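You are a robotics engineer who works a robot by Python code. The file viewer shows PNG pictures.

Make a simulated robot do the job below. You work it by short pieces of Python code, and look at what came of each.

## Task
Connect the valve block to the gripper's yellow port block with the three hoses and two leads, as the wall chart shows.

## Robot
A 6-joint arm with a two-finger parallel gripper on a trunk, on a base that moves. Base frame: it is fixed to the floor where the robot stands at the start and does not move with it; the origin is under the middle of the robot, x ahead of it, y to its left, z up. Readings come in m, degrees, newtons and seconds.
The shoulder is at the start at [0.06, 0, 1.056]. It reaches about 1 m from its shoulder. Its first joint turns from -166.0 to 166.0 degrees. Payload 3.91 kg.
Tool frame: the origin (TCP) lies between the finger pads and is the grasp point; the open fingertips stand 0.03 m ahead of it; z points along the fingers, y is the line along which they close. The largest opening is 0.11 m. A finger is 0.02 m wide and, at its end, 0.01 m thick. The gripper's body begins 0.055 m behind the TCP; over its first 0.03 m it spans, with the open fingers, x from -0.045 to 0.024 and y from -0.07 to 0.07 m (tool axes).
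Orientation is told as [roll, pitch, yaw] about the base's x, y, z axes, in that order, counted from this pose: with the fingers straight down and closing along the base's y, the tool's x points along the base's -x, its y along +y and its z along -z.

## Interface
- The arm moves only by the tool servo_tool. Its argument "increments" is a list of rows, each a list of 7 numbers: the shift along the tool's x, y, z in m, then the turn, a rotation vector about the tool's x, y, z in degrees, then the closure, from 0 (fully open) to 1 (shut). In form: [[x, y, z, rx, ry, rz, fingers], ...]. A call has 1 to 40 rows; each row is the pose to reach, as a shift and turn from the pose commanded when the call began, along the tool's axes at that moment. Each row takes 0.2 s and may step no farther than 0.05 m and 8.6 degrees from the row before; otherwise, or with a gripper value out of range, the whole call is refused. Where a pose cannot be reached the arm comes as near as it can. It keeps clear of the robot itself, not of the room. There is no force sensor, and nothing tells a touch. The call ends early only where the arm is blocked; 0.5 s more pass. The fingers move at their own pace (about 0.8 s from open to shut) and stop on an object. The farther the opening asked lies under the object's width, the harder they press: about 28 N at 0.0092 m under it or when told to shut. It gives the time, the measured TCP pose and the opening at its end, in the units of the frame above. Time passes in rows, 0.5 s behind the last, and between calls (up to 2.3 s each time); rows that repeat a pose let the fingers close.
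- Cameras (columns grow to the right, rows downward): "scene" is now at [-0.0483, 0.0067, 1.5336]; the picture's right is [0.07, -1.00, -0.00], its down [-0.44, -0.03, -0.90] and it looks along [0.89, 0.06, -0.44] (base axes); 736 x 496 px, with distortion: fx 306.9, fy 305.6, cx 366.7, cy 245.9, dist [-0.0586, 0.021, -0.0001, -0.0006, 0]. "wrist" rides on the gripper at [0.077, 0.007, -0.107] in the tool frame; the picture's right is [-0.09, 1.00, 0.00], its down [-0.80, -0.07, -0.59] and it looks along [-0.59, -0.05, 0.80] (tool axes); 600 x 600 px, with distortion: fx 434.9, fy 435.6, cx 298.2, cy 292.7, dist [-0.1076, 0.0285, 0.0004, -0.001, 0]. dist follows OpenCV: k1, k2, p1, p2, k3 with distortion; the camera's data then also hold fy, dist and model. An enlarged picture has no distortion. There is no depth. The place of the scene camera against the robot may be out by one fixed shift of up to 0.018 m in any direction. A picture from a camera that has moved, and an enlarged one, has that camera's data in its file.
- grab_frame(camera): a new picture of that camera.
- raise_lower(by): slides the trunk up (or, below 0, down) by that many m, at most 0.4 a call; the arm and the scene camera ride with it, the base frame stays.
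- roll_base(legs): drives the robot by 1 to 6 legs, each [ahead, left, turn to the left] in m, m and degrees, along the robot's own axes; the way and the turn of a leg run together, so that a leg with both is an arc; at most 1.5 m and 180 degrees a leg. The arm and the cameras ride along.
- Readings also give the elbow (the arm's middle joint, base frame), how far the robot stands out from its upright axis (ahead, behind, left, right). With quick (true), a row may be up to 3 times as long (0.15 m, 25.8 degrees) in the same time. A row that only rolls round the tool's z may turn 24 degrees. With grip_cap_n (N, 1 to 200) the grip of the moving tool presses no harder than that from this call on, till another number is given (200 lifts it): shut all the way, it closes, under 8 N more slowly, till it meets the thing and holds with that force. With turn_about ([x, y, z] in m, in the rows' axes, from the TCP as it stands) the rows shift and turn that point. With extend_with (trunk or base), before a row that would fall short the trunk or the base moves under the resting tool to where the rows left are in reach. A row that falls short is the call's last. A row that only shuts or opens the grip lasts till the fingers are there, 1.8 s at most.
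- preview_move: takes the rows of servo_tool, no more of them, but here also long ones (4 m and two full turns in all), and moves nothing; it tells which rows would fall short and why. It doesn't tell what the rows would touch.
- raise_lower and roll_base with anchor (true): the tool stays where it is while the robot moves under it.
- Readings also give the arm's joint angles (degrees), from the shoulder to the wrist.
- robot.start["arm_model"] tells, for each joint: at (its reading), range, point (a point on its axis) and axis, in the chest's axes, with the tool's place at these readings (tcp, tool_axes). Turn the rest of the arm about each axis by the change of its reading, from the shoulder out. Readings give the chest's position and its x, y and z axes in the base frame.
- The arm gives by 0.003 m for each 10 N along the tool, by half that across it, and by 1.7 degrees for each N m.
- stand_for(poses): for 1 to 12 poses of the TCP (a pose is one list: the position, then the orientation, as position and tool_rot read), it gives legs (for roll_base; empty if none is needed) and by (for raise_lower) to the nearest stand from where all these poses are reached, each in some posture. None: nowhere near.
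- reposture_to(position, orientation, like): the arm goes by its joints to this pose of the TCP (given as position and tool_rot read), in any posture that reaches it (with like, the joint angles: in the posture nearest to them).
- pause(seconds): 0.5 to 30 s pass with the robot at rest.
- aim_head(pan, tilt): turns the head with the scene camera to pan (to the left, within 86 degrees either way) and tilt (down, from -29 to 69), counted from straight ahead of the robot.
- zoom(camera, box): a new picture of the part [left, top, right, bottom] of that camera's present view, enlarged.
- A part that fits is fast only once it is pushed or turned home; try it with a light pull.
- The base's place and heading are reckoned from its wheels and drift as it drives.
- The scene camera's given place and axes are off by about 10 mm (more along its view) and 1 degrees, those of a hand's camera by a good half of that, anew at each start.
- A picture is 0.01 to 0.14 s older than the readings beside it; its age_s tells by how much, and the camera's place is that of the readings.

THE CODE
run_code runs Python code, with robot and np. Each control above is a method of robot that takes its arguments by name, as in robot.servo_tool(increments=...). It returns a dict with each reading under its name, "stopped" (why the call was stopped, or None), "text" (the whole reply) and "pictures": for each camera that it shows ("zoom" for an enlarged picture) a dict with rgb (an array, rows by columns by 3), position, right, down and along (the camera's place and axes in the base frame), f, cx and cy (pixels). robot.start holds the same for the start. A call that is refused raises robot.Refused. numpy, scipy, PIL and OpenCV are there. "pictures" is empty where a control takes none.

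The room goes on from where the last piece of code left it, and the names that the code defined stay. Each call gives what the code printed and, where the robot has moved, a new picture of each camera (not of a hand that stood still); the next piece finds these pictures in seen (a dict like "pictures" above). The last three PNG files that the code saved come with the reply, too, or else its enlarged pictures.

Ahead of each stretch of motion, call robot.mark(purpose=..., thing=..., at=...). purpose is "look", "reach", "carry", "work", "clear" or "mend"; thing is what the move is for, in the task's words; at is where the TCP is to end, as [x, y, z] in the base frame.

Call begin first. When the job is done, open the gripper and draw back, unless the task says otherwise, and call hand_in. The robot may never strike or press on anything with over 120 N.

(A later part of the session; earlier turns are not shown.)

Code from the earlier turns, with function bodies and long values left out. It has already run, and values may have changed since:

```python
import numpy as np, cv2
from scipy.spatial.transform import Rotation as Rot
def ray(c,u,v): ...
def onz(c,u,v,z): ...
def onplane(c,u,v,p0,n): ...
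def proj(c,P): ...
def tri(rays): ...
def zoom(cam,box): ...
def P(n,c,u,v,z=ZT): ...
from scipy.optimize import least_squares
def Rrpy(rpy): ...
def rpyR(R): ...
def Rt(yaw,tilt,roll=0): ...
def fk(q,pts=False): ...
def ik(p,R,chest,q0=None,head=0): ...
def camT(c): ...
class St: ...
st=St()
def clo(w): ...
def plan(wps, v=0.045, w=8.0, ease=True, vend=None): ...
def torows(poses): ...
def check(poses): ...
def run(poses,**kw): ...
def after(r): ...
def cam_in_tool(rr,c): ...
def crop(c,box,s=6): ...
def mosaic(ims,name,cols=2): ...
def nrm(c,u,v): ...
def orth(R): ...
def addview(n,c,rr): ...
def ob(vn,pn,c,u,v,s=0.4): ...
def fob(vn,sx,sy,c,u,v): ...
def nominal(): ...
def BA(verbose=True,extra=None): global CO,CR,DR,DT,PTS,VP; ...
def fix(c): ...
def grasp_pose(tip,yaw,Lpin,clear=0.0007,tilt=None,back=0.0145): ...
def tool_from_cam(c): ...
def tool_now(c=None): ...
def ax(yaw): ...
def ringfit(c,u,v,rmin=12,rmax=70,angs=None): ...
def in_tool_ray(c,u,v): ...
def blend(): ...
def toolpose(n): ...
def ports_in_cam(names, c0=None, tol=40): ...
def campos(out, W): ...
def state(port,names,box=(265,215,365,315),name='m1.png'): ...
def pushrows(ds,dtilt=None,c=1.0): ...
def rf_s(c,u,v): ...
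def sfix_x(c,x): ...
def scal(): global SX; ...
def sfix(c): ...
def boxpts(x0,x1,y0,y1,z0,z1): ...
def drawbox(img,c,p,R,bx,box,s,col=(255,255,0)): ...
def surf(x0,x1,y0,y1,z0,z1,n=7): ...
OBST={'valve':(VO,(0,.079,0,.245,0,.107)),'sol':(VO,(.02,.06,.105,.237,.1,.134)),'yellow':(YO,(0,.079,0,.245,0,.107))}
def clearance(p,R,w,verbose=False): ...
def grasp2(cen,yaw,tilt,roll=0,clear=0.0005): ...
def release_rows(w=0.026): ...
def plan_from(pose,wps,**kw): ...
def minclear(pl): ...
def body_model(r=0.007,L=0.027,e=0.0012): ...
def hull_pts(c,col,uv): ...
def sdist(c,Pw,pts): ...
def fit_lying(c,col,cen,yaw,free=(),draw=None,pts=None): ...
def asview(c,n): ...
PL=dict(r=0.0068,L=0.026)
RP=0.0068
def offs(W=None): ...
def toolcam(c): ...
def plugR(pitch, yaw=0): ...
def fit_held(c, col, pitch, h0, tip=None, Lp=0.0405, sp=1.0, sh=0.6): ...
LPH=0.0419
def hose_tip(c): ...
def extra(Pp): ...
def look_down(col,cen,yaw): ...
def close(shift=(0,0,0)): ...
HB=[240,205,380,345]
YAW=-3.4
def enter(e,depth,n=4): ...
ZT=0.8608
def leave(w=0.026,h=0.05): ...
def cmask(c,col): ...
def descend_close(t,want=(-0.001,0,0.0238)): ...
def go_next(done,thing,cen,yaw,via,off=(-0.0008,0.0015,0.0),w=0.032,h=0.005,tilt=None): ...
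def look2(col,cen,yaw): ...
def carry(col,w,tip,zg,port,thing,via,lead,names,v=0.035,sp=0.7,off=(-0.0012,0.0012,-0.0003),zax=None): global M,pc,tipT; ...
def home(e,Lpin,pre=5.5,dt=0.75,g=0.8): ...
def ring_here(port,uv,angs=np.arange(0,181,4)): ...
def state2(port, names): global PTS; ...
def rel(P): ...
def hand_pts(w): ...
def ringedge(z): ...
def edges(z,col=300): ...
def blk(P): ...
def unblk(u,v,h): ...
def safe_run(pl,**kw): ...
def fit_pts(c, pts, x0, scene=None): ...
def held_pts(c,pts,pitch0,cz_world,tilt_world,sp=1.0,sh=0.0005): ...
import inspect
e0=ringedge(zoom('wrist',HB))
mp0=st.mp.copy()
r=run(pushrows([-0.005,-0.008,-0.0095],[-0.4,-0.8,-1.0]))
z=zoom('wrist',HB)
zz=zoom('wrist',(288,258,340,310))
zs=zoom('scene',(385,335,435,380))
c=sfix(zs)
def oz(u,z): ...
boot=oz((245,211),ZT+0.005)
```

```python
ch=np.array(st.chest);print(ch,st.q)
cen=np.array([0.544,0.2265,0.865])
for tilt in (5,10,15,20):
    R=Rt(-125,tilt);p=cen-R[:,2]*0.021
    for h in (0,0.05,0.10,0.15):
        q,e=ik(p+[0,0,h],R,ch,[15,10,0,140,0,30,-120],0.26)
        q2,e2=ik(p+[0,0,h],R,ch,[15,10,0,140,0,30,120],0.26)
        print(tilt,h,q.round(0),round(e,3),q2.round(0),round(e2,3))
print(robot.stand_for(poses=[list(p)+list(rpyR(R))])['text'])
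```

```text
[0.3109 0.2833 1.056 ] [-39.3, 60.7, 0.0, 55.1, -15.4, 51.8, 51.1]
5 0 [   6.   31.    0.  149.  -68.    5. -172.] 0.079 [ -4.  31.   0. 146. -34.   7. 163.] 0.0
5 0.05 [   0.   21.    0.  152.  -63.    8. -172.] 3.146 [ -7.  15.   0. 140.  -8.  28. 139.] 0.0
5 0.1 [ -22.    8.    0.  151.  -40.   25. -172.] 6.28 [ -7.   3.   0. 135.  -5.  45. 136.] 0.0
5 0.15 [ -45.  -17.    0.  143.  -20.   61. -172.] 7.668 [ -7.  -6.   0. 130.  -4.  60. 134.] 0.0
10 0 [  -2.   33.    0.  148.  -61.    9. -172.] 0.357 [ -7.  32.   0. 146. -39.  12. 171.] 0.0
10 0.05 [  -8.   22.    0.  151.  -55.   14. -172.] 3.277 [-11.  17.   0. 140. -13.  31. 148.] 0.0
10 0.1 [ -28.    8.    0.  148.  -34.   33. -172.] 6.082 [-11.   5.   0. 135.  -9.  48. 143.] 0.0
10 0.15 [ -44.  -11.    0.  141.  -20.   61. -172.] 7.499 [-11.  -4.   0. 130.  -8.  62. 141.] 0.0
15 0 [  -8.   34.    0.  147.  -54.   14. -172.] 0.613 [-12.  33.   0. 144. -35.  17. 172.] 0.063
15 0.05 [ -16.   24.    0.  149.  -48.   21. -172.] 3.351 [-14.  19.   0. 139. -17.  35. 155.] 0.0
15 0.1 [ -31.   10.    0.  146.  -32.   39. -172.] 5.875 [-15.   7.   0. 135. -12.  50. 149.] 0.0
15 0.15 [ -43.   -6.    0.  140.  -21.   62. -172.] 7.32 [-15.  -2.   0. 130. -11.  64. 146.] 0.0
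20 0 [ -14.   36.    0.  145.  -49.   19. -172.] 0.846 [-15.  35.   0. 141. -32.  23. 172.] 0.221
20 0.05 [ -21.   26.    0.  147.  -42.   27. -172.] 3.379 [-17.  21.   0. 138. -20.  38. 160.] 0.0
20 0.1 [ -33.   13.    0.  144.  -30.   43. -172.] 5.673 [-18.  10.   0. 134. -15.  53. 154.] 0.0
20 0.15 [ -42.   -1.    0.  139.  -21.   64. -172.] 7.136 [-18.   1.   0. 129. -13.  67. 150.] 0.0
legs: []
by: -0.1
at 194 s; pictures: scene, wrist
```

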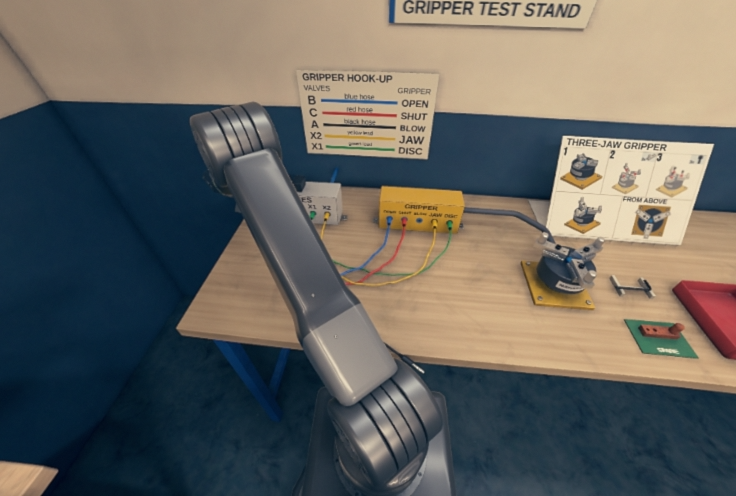

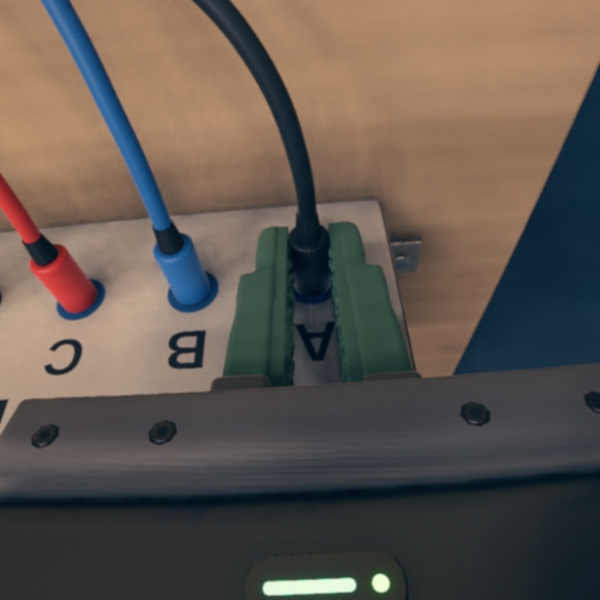

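```python
cen=np.array([0.544,0.2265,0.8655]);yawg=-125
pg,Rg=grasp2(cen-ax(yawg)*0.001,yawg,10,0,0.0);print(pg)
stop=pg-np.array([-0.0008,0.0015,0])+[0,0,0.085]
rel,up=leave()
rows1=rel+plan_from(rel[-1],[(up,st.R,clo(0.026))],ease=False,v=0.03)
pl2=plan_from(rows1[-1],[(np.array([0.86,0.56,1.01]),Rt(-25,15),clo(0.034)),(np.array([0.64,0.32,1.01]),Rt(-95,11),clo(0.034)),(stop,Rg,clo(0.034))])
print(len(rows1),len(pl2));minclear(rows1+pl2);check(rows1+pl2+[(stop-[0,0,0.03],Rg,clo(0.034))])
print(robot.pause.__doc__)
print(r['text'])
for d in (0,0.06):
    print(ik(PTS['BLOW']-ax(YAW)*0.02+[0,0,0.023],Rt(YAW,10),ch-[0,0,d],None,0.26))
```

```text
[0.547  0.2309 0.8921]
4 17
min clearance (0.0021, 'fing', 'valve') row 0 of 21
q min [-40.5   6.9  55.1 -17.5  35.2  50.5   0. ] max [-10.8  60.8 138.6  -9.7  55.7 146.3   0. ]
every row is in reach
None
clock: 193.5
position: [0.9821, 0.6517, 0.9278]
tool_rot: [0.0, -17.9, -3.3]
width: 0.0126
joint angles: [-39.3, 60.7, 0.0, 55.1, -15.4, 51.8, 51.1]
elbow: [0.6368, 0.504, 1.311]
joints allow a turn about the tool's z of: [120.0, -220.0]
trunk travel left (down, up): [-0.471, 0.069]
robot x, y, heading: [0.3042, 0.2819, 0.1]
stands out: [0.702, 0.28, 0.474, 0.28]
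chest position: [0.3109, 0.2833, 1.056]
chest axes: [[1.0, 0.0038, -0.0022], [-0.0038, 1.0, -0.0016], [0.0022, 0.0017, 1.0]]
head pan, tilt: [3.0, 44.0]
(array([ 4.1593, 48.649 ,  0.    , 76.4074,  0.205 , 44.9771, -0.6242]), np.float64(2.5113913230763403e-14))
(array([ 4.1651, 43.6177,  0.    , 74.1355,  0.1849, 52.2802, -0.5987]), np.float64(7.544938072402981e-12))
at 194 s; pictures: scene, wrist
```

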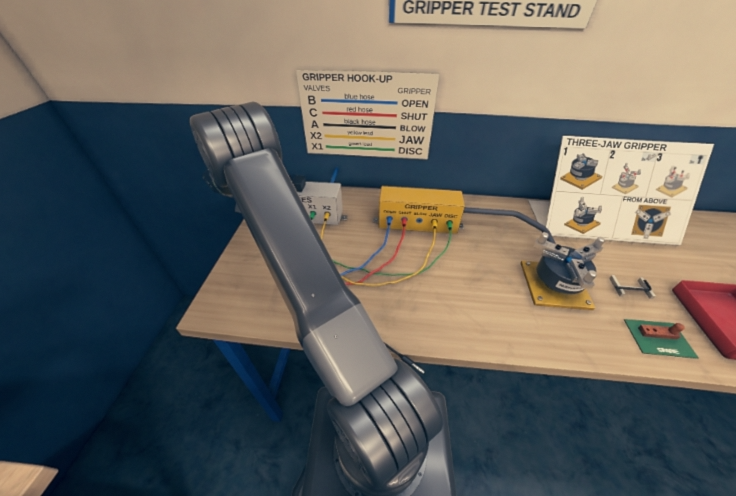

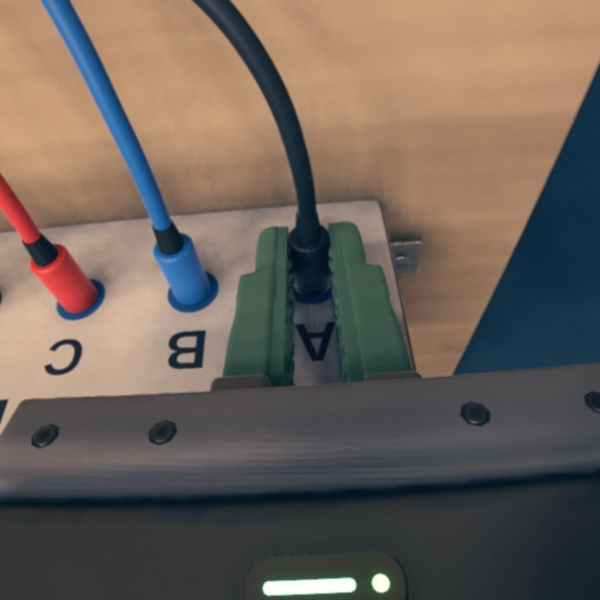

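```python
st.sc=(c,dict(boot=np.array([245,211]),tip=np.array([517,413])))
robot.mark(purpose='clear',thing='black hose at port A',at=up.tolist())
r=run(rows1)
st.Wc=robot.grab_frame(camera='wrist')['pictures']['wrist']
zc=zoom('wrist',(60,120,400,400))
robot.mark(purpose='reach',thing='black hose, free plug',at=pg.tolist())
r=run(pl2)
W=robot.grab_frame(camera='wrist')['pictures']['wrist'];uv=proj(fix(W),cen)[0];print(uv)
z=zoom('wrist',(uv[0]-60,uv[1]-50,uv[0]+60,uv[1]+70));mosaic([zc,z],'m1.png')
```

```text
t 194.8 pos [0.9626, 0.6517, 0.9775] rot [0.0, -17.8, -3.5] w 0.0266 q [-40.3, 55.3, 0.0, 56.9, -14.8, 55.7, 51.2] chest [0.3084, 0.283, 1.0557]
  meas-cmd mm [-2.4  0.6  0.8] deg [-0.02 -0.41 -0.1 ] stopped: None
t 199.2 pos [0.5476, 0.2314, 0.9741] rot [0.3, -9.8, -124.8] w 0.0336 q [-12.1, 7.3, 0.0, 135.9, -9.8, 44.2, 144.6] chest [0.307, 0.2809, 1.0562]
  meas-cmd mm [-0.2  2.  -3. ] deg [-0.01 -0.36  0.25] stopped: None
[304.4761 146.4747]
at 199 s; pictures: scene, wrist, m1.png
```

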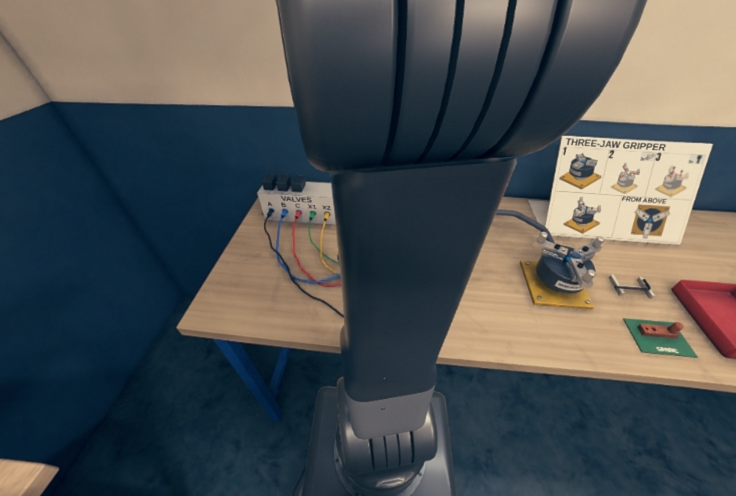

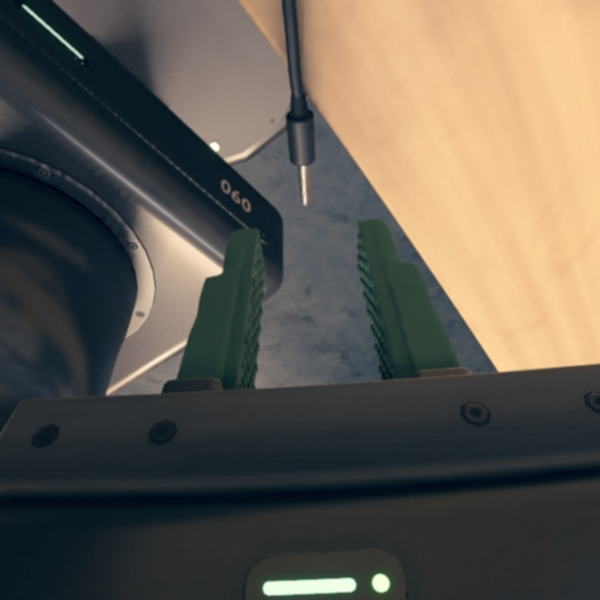

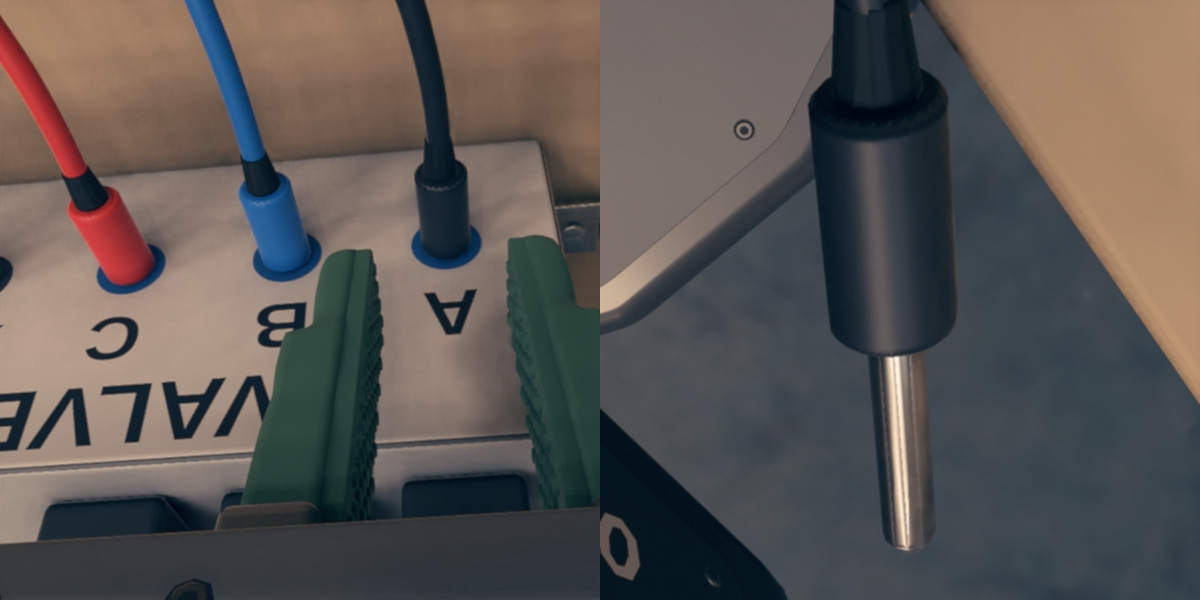

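```python
z1=zoom('wrist',(240,80,380,220));st.z1=z1;st.c1=fix(z1)
zz=dict(z1);zz['rgb']=np.clip((z1['rgb'].astype(float)/255)**0.7*280,0,255).astype(np.uint8)
mosaic([zz],'m1.png'); print(PL,LPH)
```

```text
{'r': 0.0068, 'L': 0.026} 0.0419
at 199 s; pictures: m1.png
```

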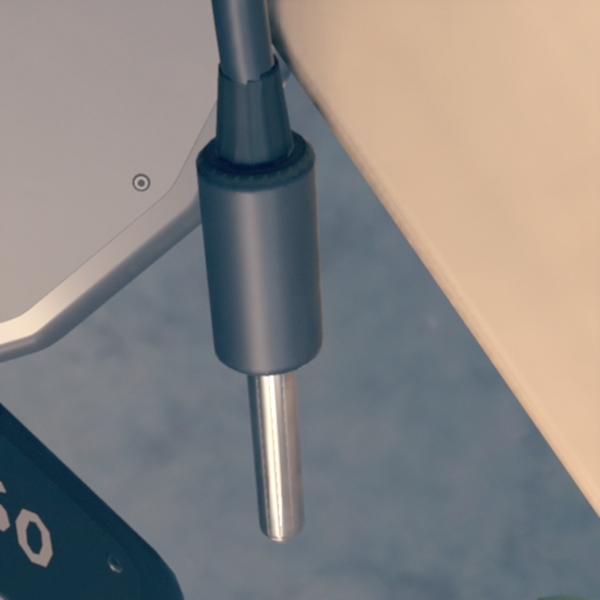

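```python
def fit_free(views,x0,scene=None,ws=0.15):
    def frame(x): return x[:3],Rot.from_euler('ZY',[x[3],x[4]],degrees=True).as_matrix()
    BM=body_model(**PL)
    def f(x):
        p,M=frame(x);res=[]
        for c,pts,w in views:
            r_=[]
            r_+=list((proj(c,p+M@[-0.0225,0,0])[0]-pts['boot'])*0.5)
            r_+=list(proj(c,p+M@[LPH,0,0.002])[0]-pts['tip'])
            uv=proj(c,p+BM@M.T);r_+=[uv[:,1].max()-pts['front'],uv[:,0].min()-pts['left'],uv[:,0].max()-pts['right']]
            res+=list(np.array(r_)*w)
        if scene:
            for k,a in (('tip',0.0425),('boot',-0.0225)): res+=list((proj(scene[0],p+M@[a,0,0])[0]-scene[1][k])*ws)
        return np.array(res)
    s=least_squares(f,x0,x_scale=[.001,.001,.001,1,1]);print('fit',s.x,s.fun.round(1));return s.x
v1=(st.c1,dict(boot=np.array([248,66]),tip=np.array([281,541]),front=376,left=196,right=324),1.0)
x=fit_free([v1],[.544,.2265,.865,-125,3],st.sc)
x=fit_free([v1],[.544,.2265,.865,-125,3],st.sc,0.02)
x=fit_free([v1],[.544,.2265,.865,-125,3],st.sc,0.5)
for u in [(300,85),(450,295),(598,515)]: print('edge',onz(st.c1,*u,ZT))
```

```text
fit [   0.5445    0.2295    0.8611 -125.2459    3.55  ] [ 0.5  0.5  1.1  0.2 -0.2  0.8 -1.8 -2.3  0.5 -2.2  0. ]
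fit [   0.5454    0.2306    0.8638 -125.3488    4.5629] [ 0.7 -0.5  0.6 -0.2  0.4  0.1 -1.1 -0.4 -0.1 -0.4 -0.2]
fit [   0.5442    0.2289    0.8601 -125.1465    3.1551] [ 0.8  1.3  2.4  1.1  0.4  1.9 -1.  -6.3  3.2 -6.2  2.2]
edge [0.5603 0.2421 0.8608]
edge [0.5588 0.2103 0.8608]
edge [0.556  0.1708 0.8608]
at 199 s; pictures: none, as the robot has not moved
```

```python
W=robot.grab_frame(camera='wrist')['pictures']['wrist']
z2=zoom('wrist',(230,0,370,140));c2=fix(z2)
zz=dict(z2);zz['rgb']=np.clip((z2['rgb'].astype(float)/255)**0.7*280,0,255).astype(np.uint8)
mosaic([zz],'m1.png')
ch=np.array(st.chest)
for d in (0,0.06):
  for p,y,t in [((0.565,0.258,0.891),-127,0),((0.565,0.258,0.891),-127,3),((0.63,0.245,0.891),-105,0),((0.622,0.214,0.891),-105,10),((0.61,0.245,0.891),-110,0),((0.60,0.214,0.891),-110,10)]:
    q,e=ik(np.array(p),Rt(y,t),ch-[0,0,d],st.q,0.26);print(d,p,y,t,q.round(0),round(e,3))
```

```text
0 (0.565, 0.258, 0.891) -127 0 [-12.  28.   0. 139.   0.  12. 139.] 0.0
0 (0.565, 0.258, 0.891) -127 3 [-14.  29.   0. 140.  -8.  14. 148.] 0.0
0 (0.63, 0.245, 0.891) -105 0 [ -6.  31.   0. 128.   0.  21. 111.] 0.0
0 (0.622, 0.214, 0.891) -105 10 [ -5.  32.   0. 133. -28.  20. 137.] 0.0
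0 (0.61, 0.245, 0.891) -110 0 [ -6.  30.   0. 132.   0.  18. 116.] 0.0
0 (0.6, 0.214, 0.891) -110 10 [ -5.  32.   0. 136. -29.  19. 143.] 0.0
0.06 (0.565, 0.258, 0.891) -127 0 [-12.  12.   0. 136.   0.  32. 139.] 0.0
0.06 (0.565, 0.258, 0.891) -127 3 [-14.  13.   0. 136.  -3.  34. 144.] 0.0
0.06 (0.63, 0.245, 0.891) -105 0 [ -6.  19.   0. 126.   0.  35. 111.] 0.0
0.06 (0.622, 0.214, 0.891) -105 10 [ -6.  20.   0. 129. -16.  36. 125.] 0.0
0.06 (0.61, 0.245, 0.891) -110 0 [ -6.  17.   0. 129.   0.  34. 117.] 0.0
0.06 (0.6, 0.214, 0.891) -110 10 [ -6.  18.   0. 132. -15.  36. 129.] 0.0
at 199 s; pictures: m1.png
```

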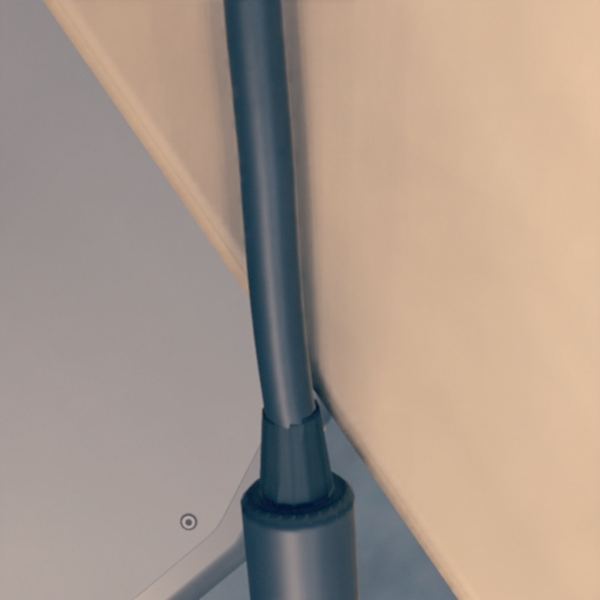

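```python
hp=[onz(c2,*u,ZT+0.0035) for u in [(289,410),(282,350),(274,270),(268,190),(261,100),(253,10)]]
for a,b in zip(hp[:-1],hp[1:]): d=a-b;print(a,np.degrees(np.arctan2(d[1],d[0])).round(1),np.linalg.norm(d).round(4))
print('scene hose',oz((80,80),ZT+0.0035),oz((160,145),ZT+0.0035))
```

```text
[0.5578 0.2487 0.8643] -122.6 0.0066
[0.5614 0.2543 0.8643] -123.5 0.0083
[0.5659 0.2612 0.8643] -125.1 0.0078
[0.5704 0.2676 0.8643] -124.9 0.0082
[0.5751 0.2743 0.8643] -124.2 0.0077
scene hose [0.5839 0.2792 0.8643] [0.5702 0.2623 0.8643]
at 199 s; pictures: none, as the robot has not moved
```

```python
hg=np.array([0.5650,0.2598,ZT+0.0305]);Rh=Rt(-124,1)
tgt=hg-np.array([-0.0005,0.0018,-0.0015])+[0,0,0.004]
pl=plan([(tgt+[-0.002,-0.003,0.03],Rt(-124,2),clo(0.028)),(tgt,Rh,clo(0.024))],v=0.035)
check(pl)
robot.mark(purpose='reach',thing='black hose behind its free plug',at=hg.tolist())
r=safe_run(pl)
z=zoom('wrist',(220,170,400,350));mosaic([z],'m1.png')
```

```text
q min [-12.9  10.  135.9  -8.1  14.7 139.1   0. ] max [-12.5  26.9 139.1  -2.5  40.2 143.9   0. ]
every row is in reach
t 200.4 pos [0.5663, 0.259, 0.8956] rot [0.2, -0.9, -124.0] w 0.0236 q [-13.0, 27.1, 0.0, 139.7, -3.4, 13.7, 140.7] chest [0.3075, 0.2811, 1.0562]
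  meas-cmd mm [ 0.8  1.  -1.2] deg [-0.03 -0.22  0.  ] stopped: None
at 200 s; pictures: scene, wrist, m1.png
```

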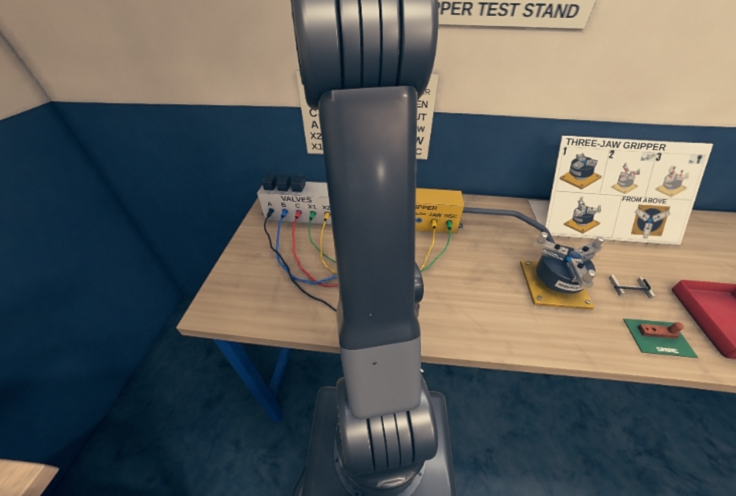

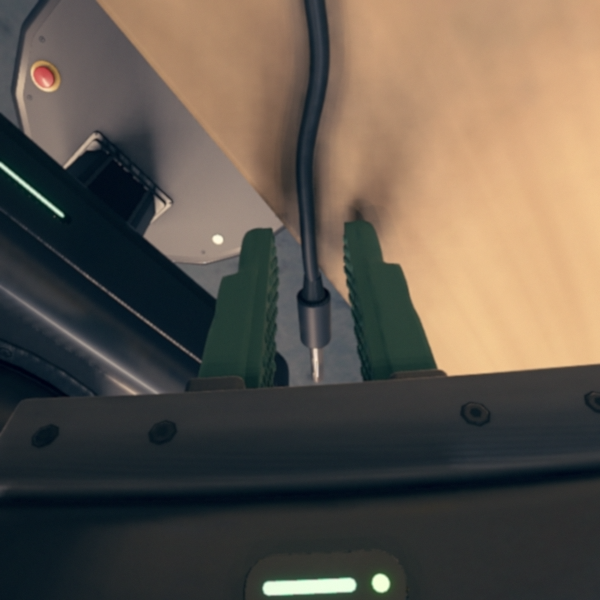

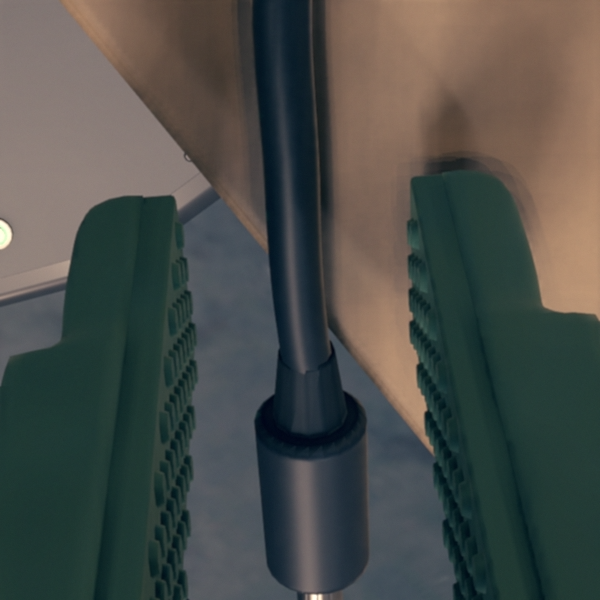

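```python
c3=fix(z)
v2=(c3,dict(boot=np.array([305,355]),tip=None))
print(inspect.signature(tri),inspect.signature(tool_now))
def tri2(obs):
    s=least_squares(lambda p:np.concatenate([proj(c,p)[0]-np.array(u) for c,u in obs]),[0.558,0.249,0.864],x_scale=.001);print(s.fun.round(1));return s.x
b=tri2([(st.c1,(249,81)),(c3,(306,372))]);print('boot top edge',b)
b2=tri2([(st.c1,(270,376)),(c3,(316,594))]);print('body front top edge',b2)
print('in tool',st.mR.T@(b-st.mp))
```

```text
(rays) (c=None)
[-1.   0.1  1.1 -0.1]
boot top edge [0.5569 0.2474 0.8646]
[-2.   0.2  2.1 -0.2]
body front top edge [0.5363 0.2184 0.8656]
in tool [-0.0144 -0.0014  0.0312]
at 200 s; pictures: none, as the robot has not moved
```

```python
p=st.p+np.array([-0.0003,0.0003,-0.0063])
r=run([(st.p+[0,0,-0.0045],st.R,st.c),(p,st.R,clo(0.018)),(p,st.R,1.0),(p,st.R,1.0),(p,st.R,1.0)])
z=zoom('wrist',(220,170,400,350));mosaic([z],'m1.png')
```

```text
t 202.3 pos [0.566, 0.2591, 0.8903] rot [0.2, -0.7, -124.1] w 0.0052 q [-13.1, 28.6, 0.0, 139.9, -3.0, 11.9, 140.4] chest [0.3073, 0.2811, 1.0562]
  meas-cmd mm [ 0.8  0.8 -0.2] deg [ 0.14 -0.33 -0.1 ] stopped: None
at 203 s; pictures: scene, wrist, m1.png
```

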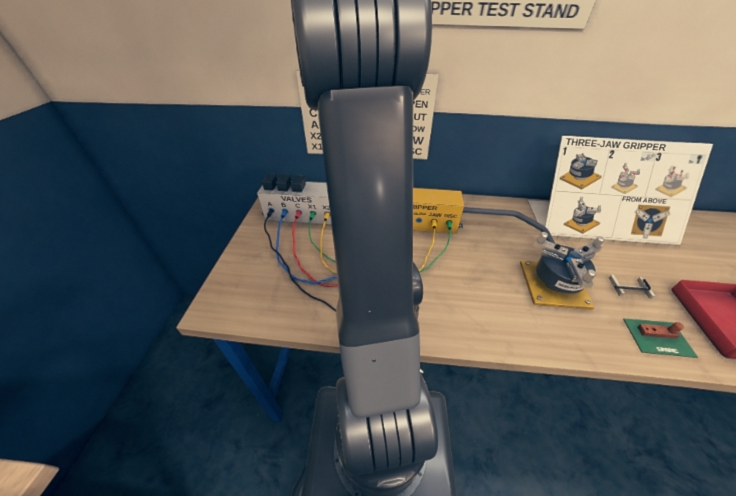

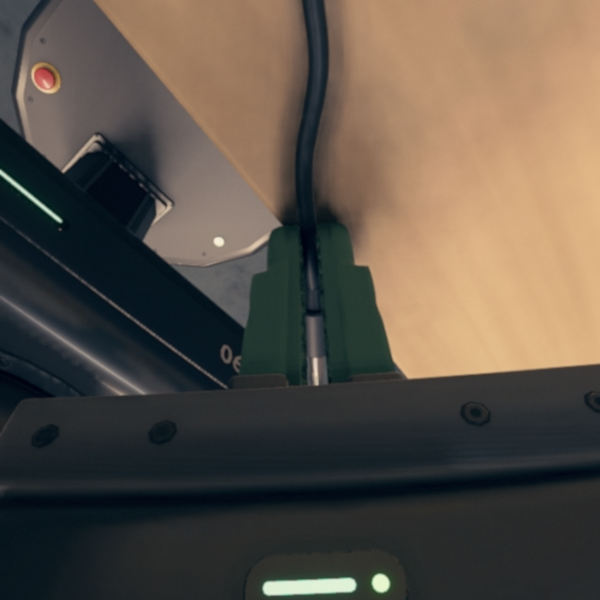

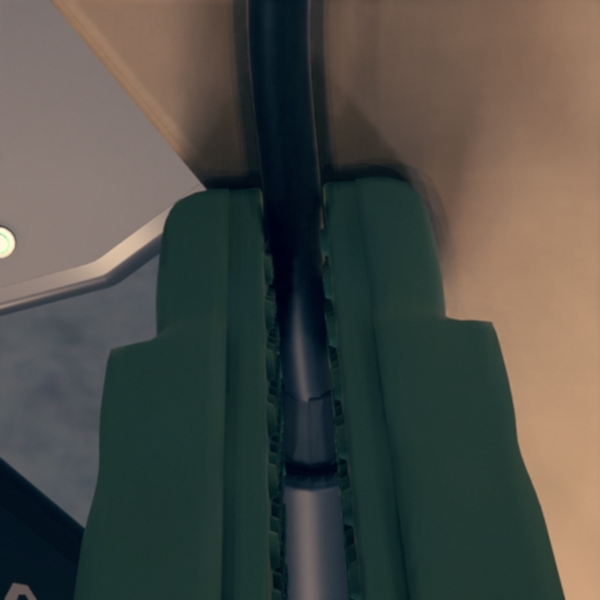

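```python
p0=st.p.copy();pd=np.array([0.628,0.252,p0[2]+0.005])
pl=plan([(p0+[0.001,0,0.016],st.R,1.0),(np.array([0.60,0.257,p0[2]+0.024]),Rt(-117,1),1.0),(pd+[-0.002,0,0.012],Rt(-111,1),1.0),(pd,Rt(-110,1),1.0)],v=0.018,w=5)
print(len(pl));check(pl)
robot.mark(purpose='carry',thing='black hose, free plug onto the bench',at=pd.tolist())
r=safe_run(pl)
z=zoom('wrist',(220,200,400,380));mosaic([z],'m1.png')
```

```text
7
q min [-12.6  23.3 129.   -2.3  15.5 120.5   0. ] max [ -8.1  30.  139.1  -1.8  24.5 139.1   0. ]
every row is in reach
t 207.5 pos [0.6272, 0.2537, 0.8948] rot [0.3, -0.8, -110.0] w 0.0052 q [-8.7, 29.8, 0.0, 129.8, -2.3, 20.4, 121.1] chest [0.3082, 0.2829, 1.0563]
  meas-cmd mm [-0.8  1.7 -0.7] deg [ 0.09 -0.35  0.  ] stopped: None
at 208 s; pictures: scene, wrist, m1.png
```

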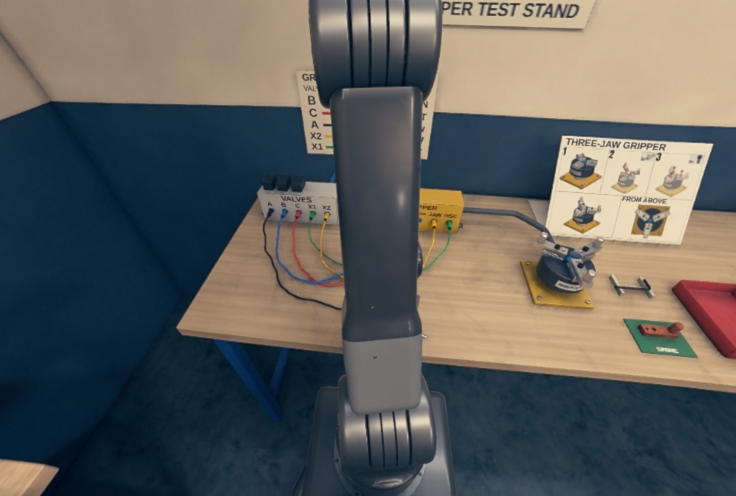

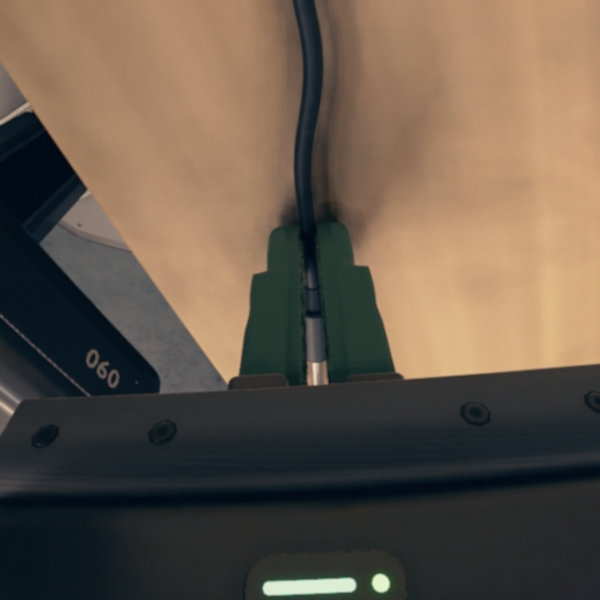

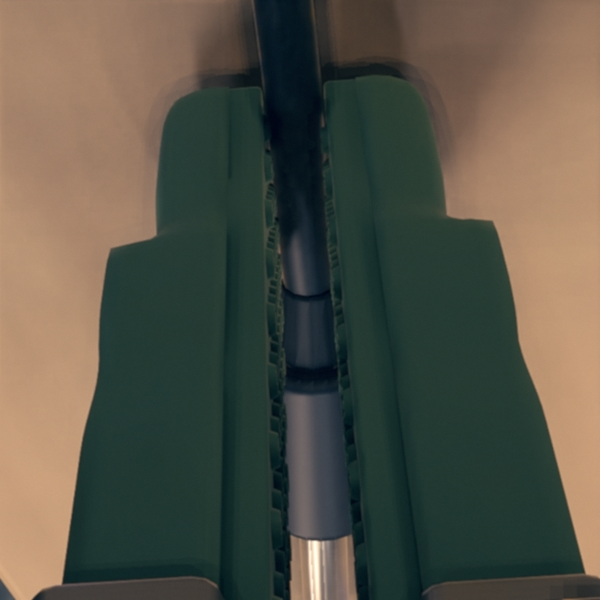

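```python
cen=st.mp+ax(-110)*0.037;cen[2]=ZT+RP
pg,Rg=grasp2(cen-ax(-110)*0.001,-110,10,0,0.0);stop=pg-np.array([-0.0006,0.0016,-0.0007])+[0,0,0.005]
rel=[(st.p,st.R,clo(0.032)),(st.p+[0,0,0.001],st.R,clo(0.032))]
pl=rel+plan_from(rel[-1],[(stop,Rg,clo(0.032))],v=0.016,w=4)
check(pl);print(len(pl))
robot.mark(purpose='reach',thing='black hose, free plug',at=pg.tolist())
r=safe_run(pl)
z=zoom('wrist',HB);mosaic([z],'m1.png');print(HB)
```

```text
q min [ -7.8  29.8 129.2 -23.4  21.2 120.1   0. ] max [ -6.7  30.7 132.8  -2.2  22.8 139.    0. ]
every row is in reach
6
t 209.7 pos [0.6155, 0.2242, 0.8981] rot [0.3, -9.8, -110.1] w 0.032 q [-7.5, 30.4, 0.0, 133.4, -23.9, 22.3, 140.4] chest [0.3081, 0.2829, 1.0563]
  meas-cmd mm [-1.5  1.9  0.3] deg [ 0.09 -0.35 -0.05] stopped: None
[240, 205, 380, 345]
at 210 s; pictures: scene, wrist, m1.png
```

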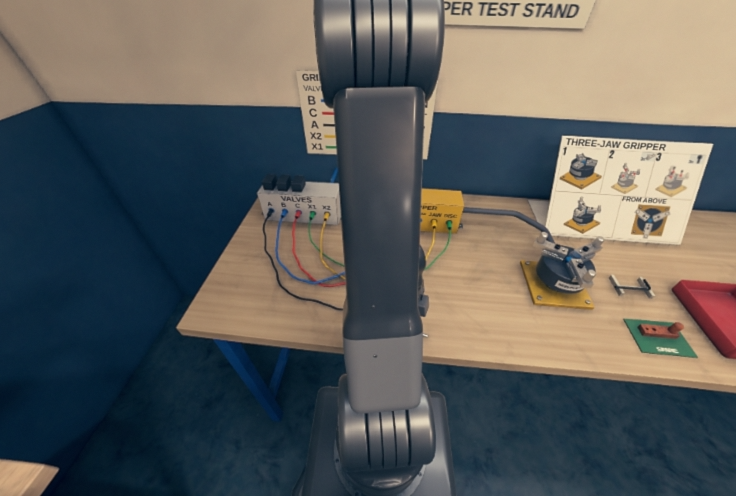

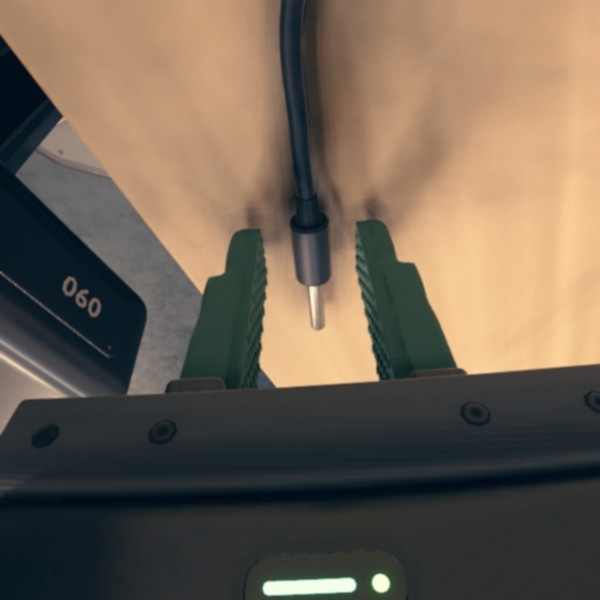

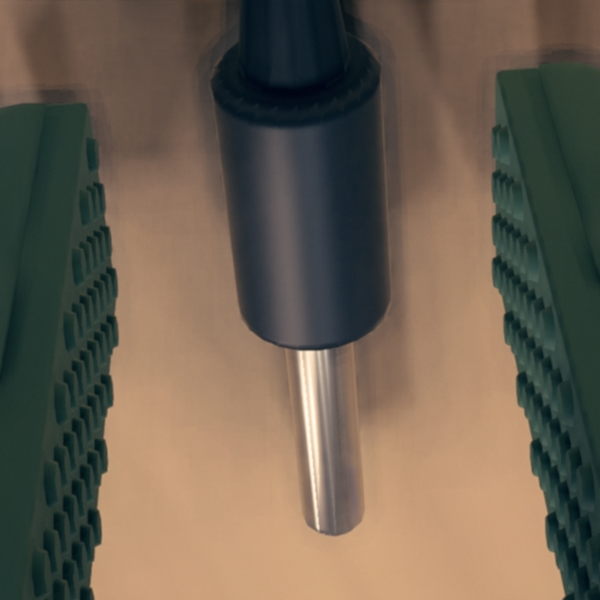

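```python
z=zoom('wrist',(235,185,385,335));c=fix(z)
zz=dict(z);zz['rgb']=np.clip((z['rgb'].astype(float)/255)**0.7*280,0,255).astype(np.uint8);mosaic([zz],'m1.png')
# pixels from the HB picture, converted
cv=lambda u,v:np.array([(u*140/600+240-235)*4,(v*140/600+205-185)*4])
pts=dict(boot=np.array([286,50]),tip=cv(335,535),front=cv(318,350),left=cv(212,0)[0],right=cv(391,0)[0])
x=fit_pts(c,pts,[*cen,-110,2])
o,Rc=tool_now();print('in tool',Rc.T@(x[:3]-o))
```

```text
fit [   0.6127    0.2195    0.8681 -109.3413   -3.0322] [-0.1 -0.9  0.7 -0.7  1.7  0.9 -1.5 -0.3]
in tool [-0.0014  0.0006  0.0307]
at 210 s; pictures: m1.png
```

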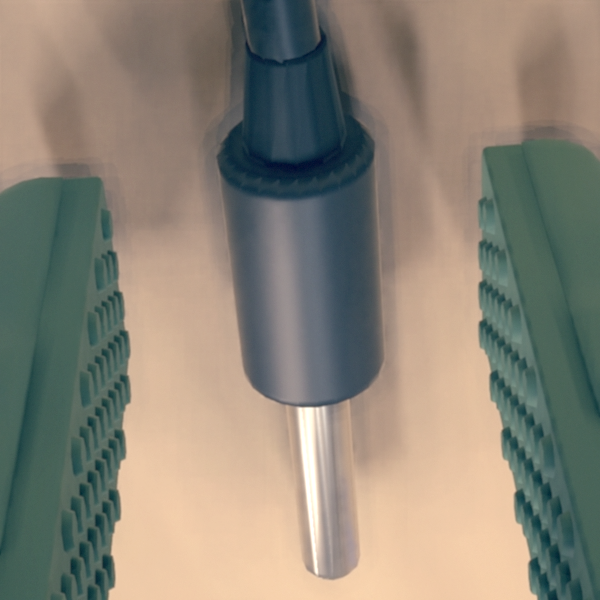

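```python
t=Rc.T@(x[:3]-o)
r=descend_close(t,want=(-0.001,0,0.0236))
z=zoom('wrist',HB);zz=dict(z);zz['rgb']=np.clip((z['rgb'].astype(float)/255)**0.7*280,0,255).astype(np.uint8);mosaic([zz],'m1.png');st.zh=z
```

```text
shift mm [ 0.0309 -1.6939 -6.9163]
t 211.2 pos [0.615, 0.2234, 0.8909] rot [-0.1, -9.5, -110.1] w 0.0126 q [-6.9, 31.8, 0.0, 133.6, -24.5, 20.7, 140.6] chest [0.3068, 0.2821, 1.0565]
  meas-cmd mm [-2.   2.8  0. ] deg [ 0.5  -0.08 -0.12] stopped: None
at 211 s; pictures: scene, wrist, m1.png
```

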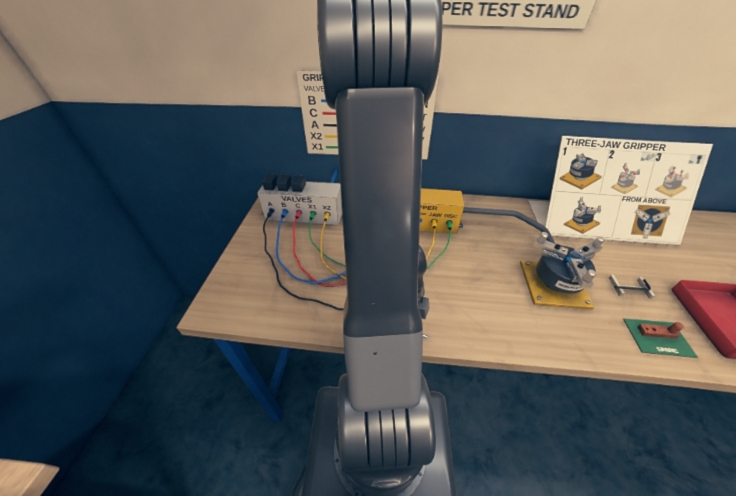

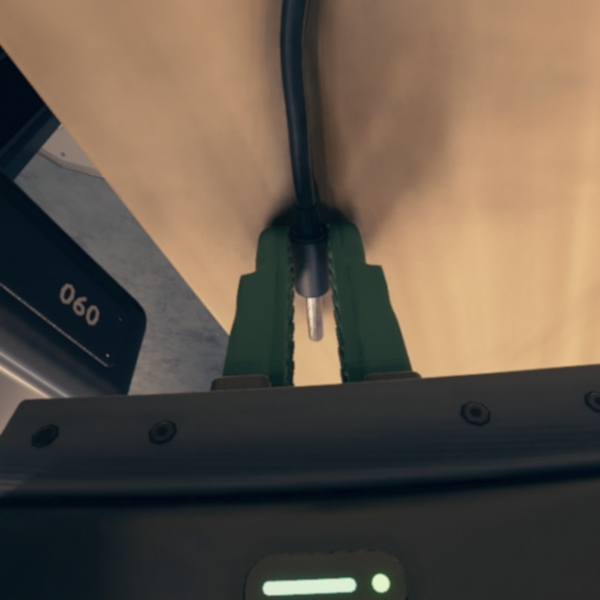

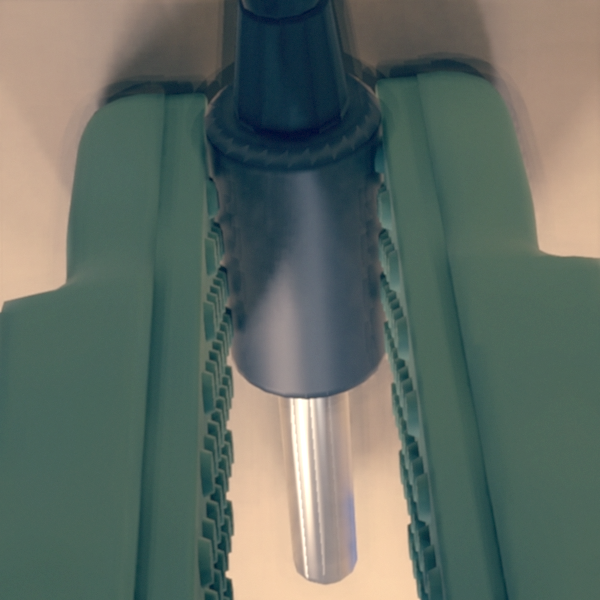

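```python
o,Rc=tool_now();print(o,rpyR(Rc))
zb=zoom('wrist',(280,185,340,245));zz=dict(zb);zz['rgb']=np.clip((zb['rgb'].astype(float)/255)**0.6*300,0,255).astype(np.uint8);mosaic([zz],'m1.png')
for sp in (1,3,10):
    pc,M=held_pts(st.zh,dict(boot=np.array([284,-3]),tip=np.array([325,583]),front=398),9.5,ZT+RP-o[2],9.5,sp=sp)
```

```text
[0.6135 0.2252 0.891 ] [  -0.032    -9.4663 -109.9401]
held [-0.0008 -0.      0.0233  6.4861 -0.3648] [ 0.   1.   0.  -0.3 -0.3 -3.   1.  -0.  -0.4]
held [-0.001  -0.      0.0236  6.2497 -0.3611] [-0.   0.8  0.   0.2 -0.6 -1.1  0.5 -0.1 -0.4]
held [-0.001  -0.      0.0236  6.2202 -0.3606] [-0.   0.8  0.   0.3 -0.7 -0.3  0.5 -0.1 -0.4]
at 211 s; pictures: m1.png
```

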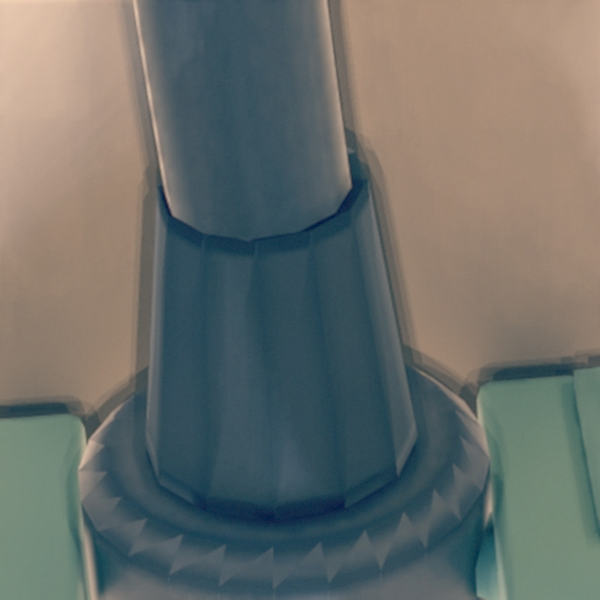

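```python
pc,M=held_pts(st.zh,dict(boot=np.array([283.7,-8]),tip=np.array([325,583]),front=398),9.5,ZT+RP-o[2],9.5,sp=3)
tipT=pc+M[:,0]*0.0425
print(OBST)
B=Rot.from_euler('z',YAW,degrees=True).as_matrix()
Rfin=B@M.T;print('tool rpy for a level plug',rpyR(Rfin))
phome=PTS['BLOW']-B[:,0]*0.013-Rfin@pc
print(phome,clearance(phome,Rfin,0.0126),clearance(phome,Rfin,0.026))
for k,(p_,R_,r_) in enumerate(st.log[-60:]):
    if abs(p_[1]-0.2)<0.13 and p_[0]>0.9: print(k,p_,rpyR(R_).round(1),r_['position'],r_['tool_rot'],r_['width'])
```

```text
held [-0.0006 -0.      0.0233  6.146  -0.3563] [-0.   1.8  0.   0.5 -1.4 -1.1  1.1 -0.1 -0.4]
{'valve': (array([0.9909, 0.4357, 0.8608]), (0, 0.079, 0, 0.245, 0, 0.11)), 'sol': (array([0.9909, 0.4357, 0.8608]), (0.016, 0.06, 0.105, 0.237, 0.1, 0.141)), 'yellow': (array([0.9687, 0.0558, 0.8608]), (0, 0.079, 0, 0.245, 0, 0.11)), 'wall': (array([0.9705, 0.0872, 0.8608]), (0.235, 0.5, -1, 1, -1, 1)), 'pipe': (array([0.9705, 0.0872, 0.8608]), (0.07, 0.24, 0.385, 0.401, 0.066, 0.084))}
tool rpy for a level plug [ 0.     -6.146  -3.0437]
[0.9599 0.1796 0.9284] (0.0028, 'fing', 'yellow') (0.0028, 'fing', 'yellow')
5 [0.9375 0.1337 0.9295] [ 0.  -9.5 -3.4] [0.9367, 0.1341, 0.9281] [0.2, -9.7, -3.5] 0.0127
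6 [0.9495 0.1347 0.9309] [ 0.  -9.5 -3.4] [0.9478, 0.1354, 0.9303] [0.1, -9.5, -3.6] 0.0127
7 [0.9622 0.1333 0.9301] [  0.  -10.2  -3.4] [0.9563, 0.1338, 0.9297] [0.1, -9.3, -3.6] 0.0127
8 [0.9547 0.1338 0.9301] [ 0.  -9.2 -3.4] [0.9562, 0.1339, 0.9297] [0.1, -9.3, -3.6] 0.0127
9 [0.9388 0.1347 0.9801] [ 0.  -9.2 -3.4] [0.9351, 0.1347, 0.9787] [0.1, -9.3, -3.6] 0.0265
25 [0.927  0.2725 0.9301] [-0.  -9.9 -3.4] [0.9258, 0.2748, 0.9315] [-0.1, -10.1, -3.7] 0.0127
26 [0.9399 0.2723 0.9291] [-0.  -9.9 -3.4] [0.9389, 0.2738, 0.929] [-0.1, -10.1, -3.2] 0.0127
27 [0.9732 0.2703 0.9291] [ -0.  -10.7  -3.4] [0.9645, 0.2724, 0.9293] [0.0, -9.7, -3.2] 0.0127
28 [0.9624 0.2709 0.9291] [-0.  -9.5 -3.4] [0.9643, 0.2724, 0.9291] [0.0, -10.2, -3.2] 0.0127
29 [0.961  0.271  0.9291] [-0.  -9.1 -3.4] [0.964, 0.2722, 0.9308] [-0.3, -10.0, -3.1] 0.0127
30 [0.962  0.271  0.9291] [ -0.  -10.   -3.4] [0.9601, 0.2712, 0.9277] [0.2, -9.9, -3.3] 0.0126
31 [0.93   0.2729 0.9291] [ -0.  -10.   -3.4] [0.9292, 0.2742, 0.9273] [0.2, -10.0, -3.3] 0.0127
32 [0.9372 0.2729 0.9295] [ -0.  -10.   -3.4] [0.9356, 0.2739, 0.9291] [0.2, -9.9, -3.3] 0.0127
33 [0.9756 0.2703 0.9291] [ -0.  -10.6  -3.4] [0.964, 0.2721, 0.9295] [-0.2, -8.9, -3.2] 0.0128
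34 [0.9596 0.2713 0.9291] [ 0.  -8.5 -3.4] [0.9635, 0.2722, 0.9295] [-0.1, -8.9, -3.3] 0.0127
35 [0.9726 0.2705 0.9291] [  0.  -10.4  -3.4] [0.964, 0.272, 0.9295] [-0.1, -9.0, -3.2] 0.0127
36 [0.9623 0.2711 0.9291] [ 0.  -9.1 -3.4] [0.9639, 0.272, 0.9294] [0.0, -9.2, -3.3] 0.0127
37 [0.9463 0.2721 0.9791] [ 0.  -9.1 -3.4] [0.9439, 0.275, 0.9779] [0.0, -9.2, -3.3] 0.0265
at 211 s; pictures: none, as the robot has not moved
```

```python
tl=6.1
pre=phome-B[:,0]*(0.0295+0.011)-np.array([-0.0014,0.0015,0.0])
p0=st.p.copy()
pl=plan([(p0+[0.002,0,0.03],Rt(-109,9),1.0),(np.array([0.67,0.215,0.985]),Rt(-80,8),1.0),(np.array([0.78,0.20,1.0]),Rt(-35,7),1.0),(np.array([0.875,0.186,0.965]),Rt(-8,tl),1.0),(pre,Rfin,1.0)],v=0.032,w=6.5)
print(len(pl));minclear(pl);check(pl)
robot.mark(purpose='carry',thing='black hose to port BLOW',at=pre.tolist())
r=safe_run(pl)
e=state('BLOW',['BLOW'],box=HB)
```

```text
20
min clearance (0.0251, 'box', 'yellow') row 19 of 20
q min [ -6.4  17.6  79.8 -20.1  25.3  -1.    0. ] max [  4.2  46.8 131.7   0.2  47.5 134.8   0. ]
every row is in reach
t 216.2 pos [0.92, 0.181, 0.9296] rot [0.0, -6.6, -3.4] w 0.0127 q [3.9, 46.0, 0.0, 80.9, 0.1, 46.4, -0.4] chest [0.3088, 0.2815, 1.0561]
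  meas-cmd mm [-0.9  0.5  1.2] deg [-0.03 -0.45 -0.36] stopped: None
n 1 port-tip mm [10.17  1.63 -0.92]  seen-cmd mm [-0.83  0.03  0.57] rpy [ 0.   -6.59 -3.35]
at 216 s; pictures: scene, wrist, m1.png
```

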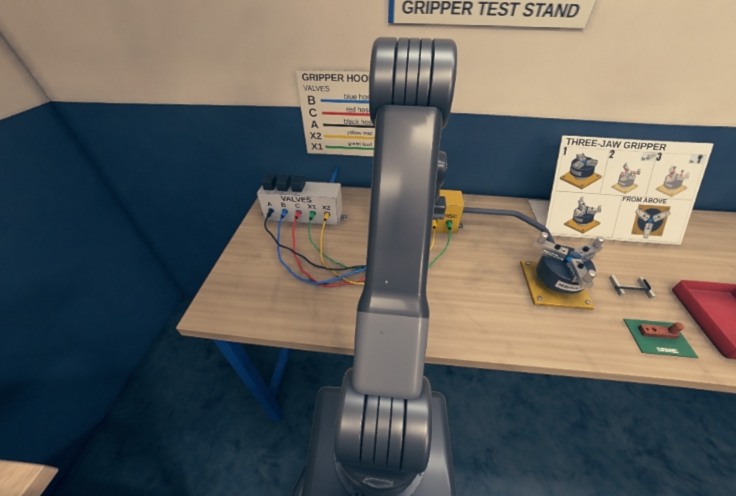

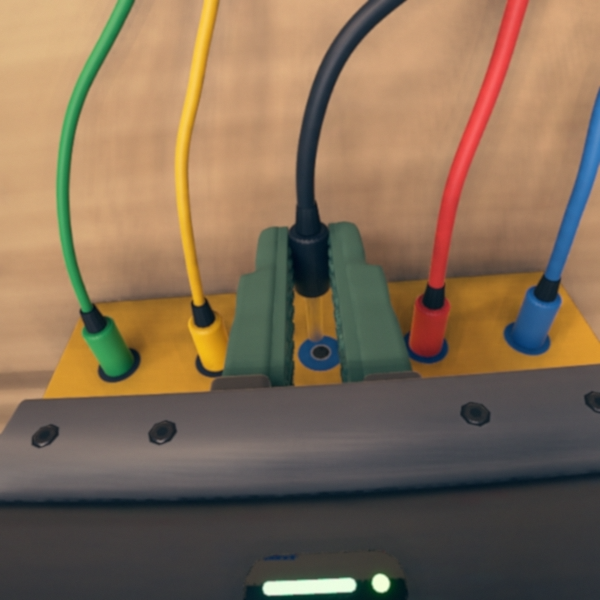

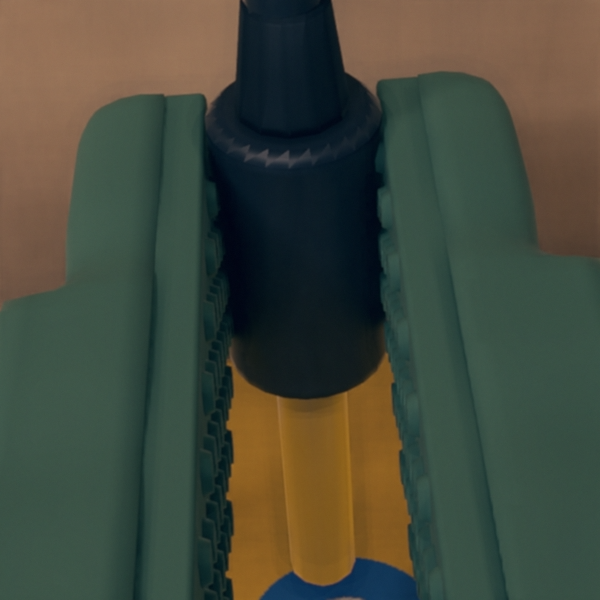

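```python
robot.mark(purpose='work',thing='black hose into port BLOW',at=phome.tolist())
mp0=st.mp.copy()
r=enter([10.2,1.4,0.2],3.5)
print('moved',B.T@(st.mp-mp0)*1000)
z=zoom('wrist',HB);z2=zoom('wrist',(285,300,350,365))
for q in (z,z2): q['rgb']=np.clip((q['rgb'].astype(float)/255)**0.7*300,0,255).astype(np.uint8)
mosaic([z,z2],'m1.png')
```

```text
t 217.7 pos [0.9343, 0.1825, 0.9285] rot [0.1, -6.4, -2.9] w 0.0127 q [3.8, 47.4, 0.0, 78.1, 0.1, 47.9, -0.6] chest [0.3089, 0.2815, 1.0561]
  meas-cmd mm [-0.4  1.4 -0.1] deg [ 0.09 -0.26  0.15] stopped: None
moved [14.1859  2.3454 -1.1   ]
at 218 s; pictures: scene, wrist, m1.png
```

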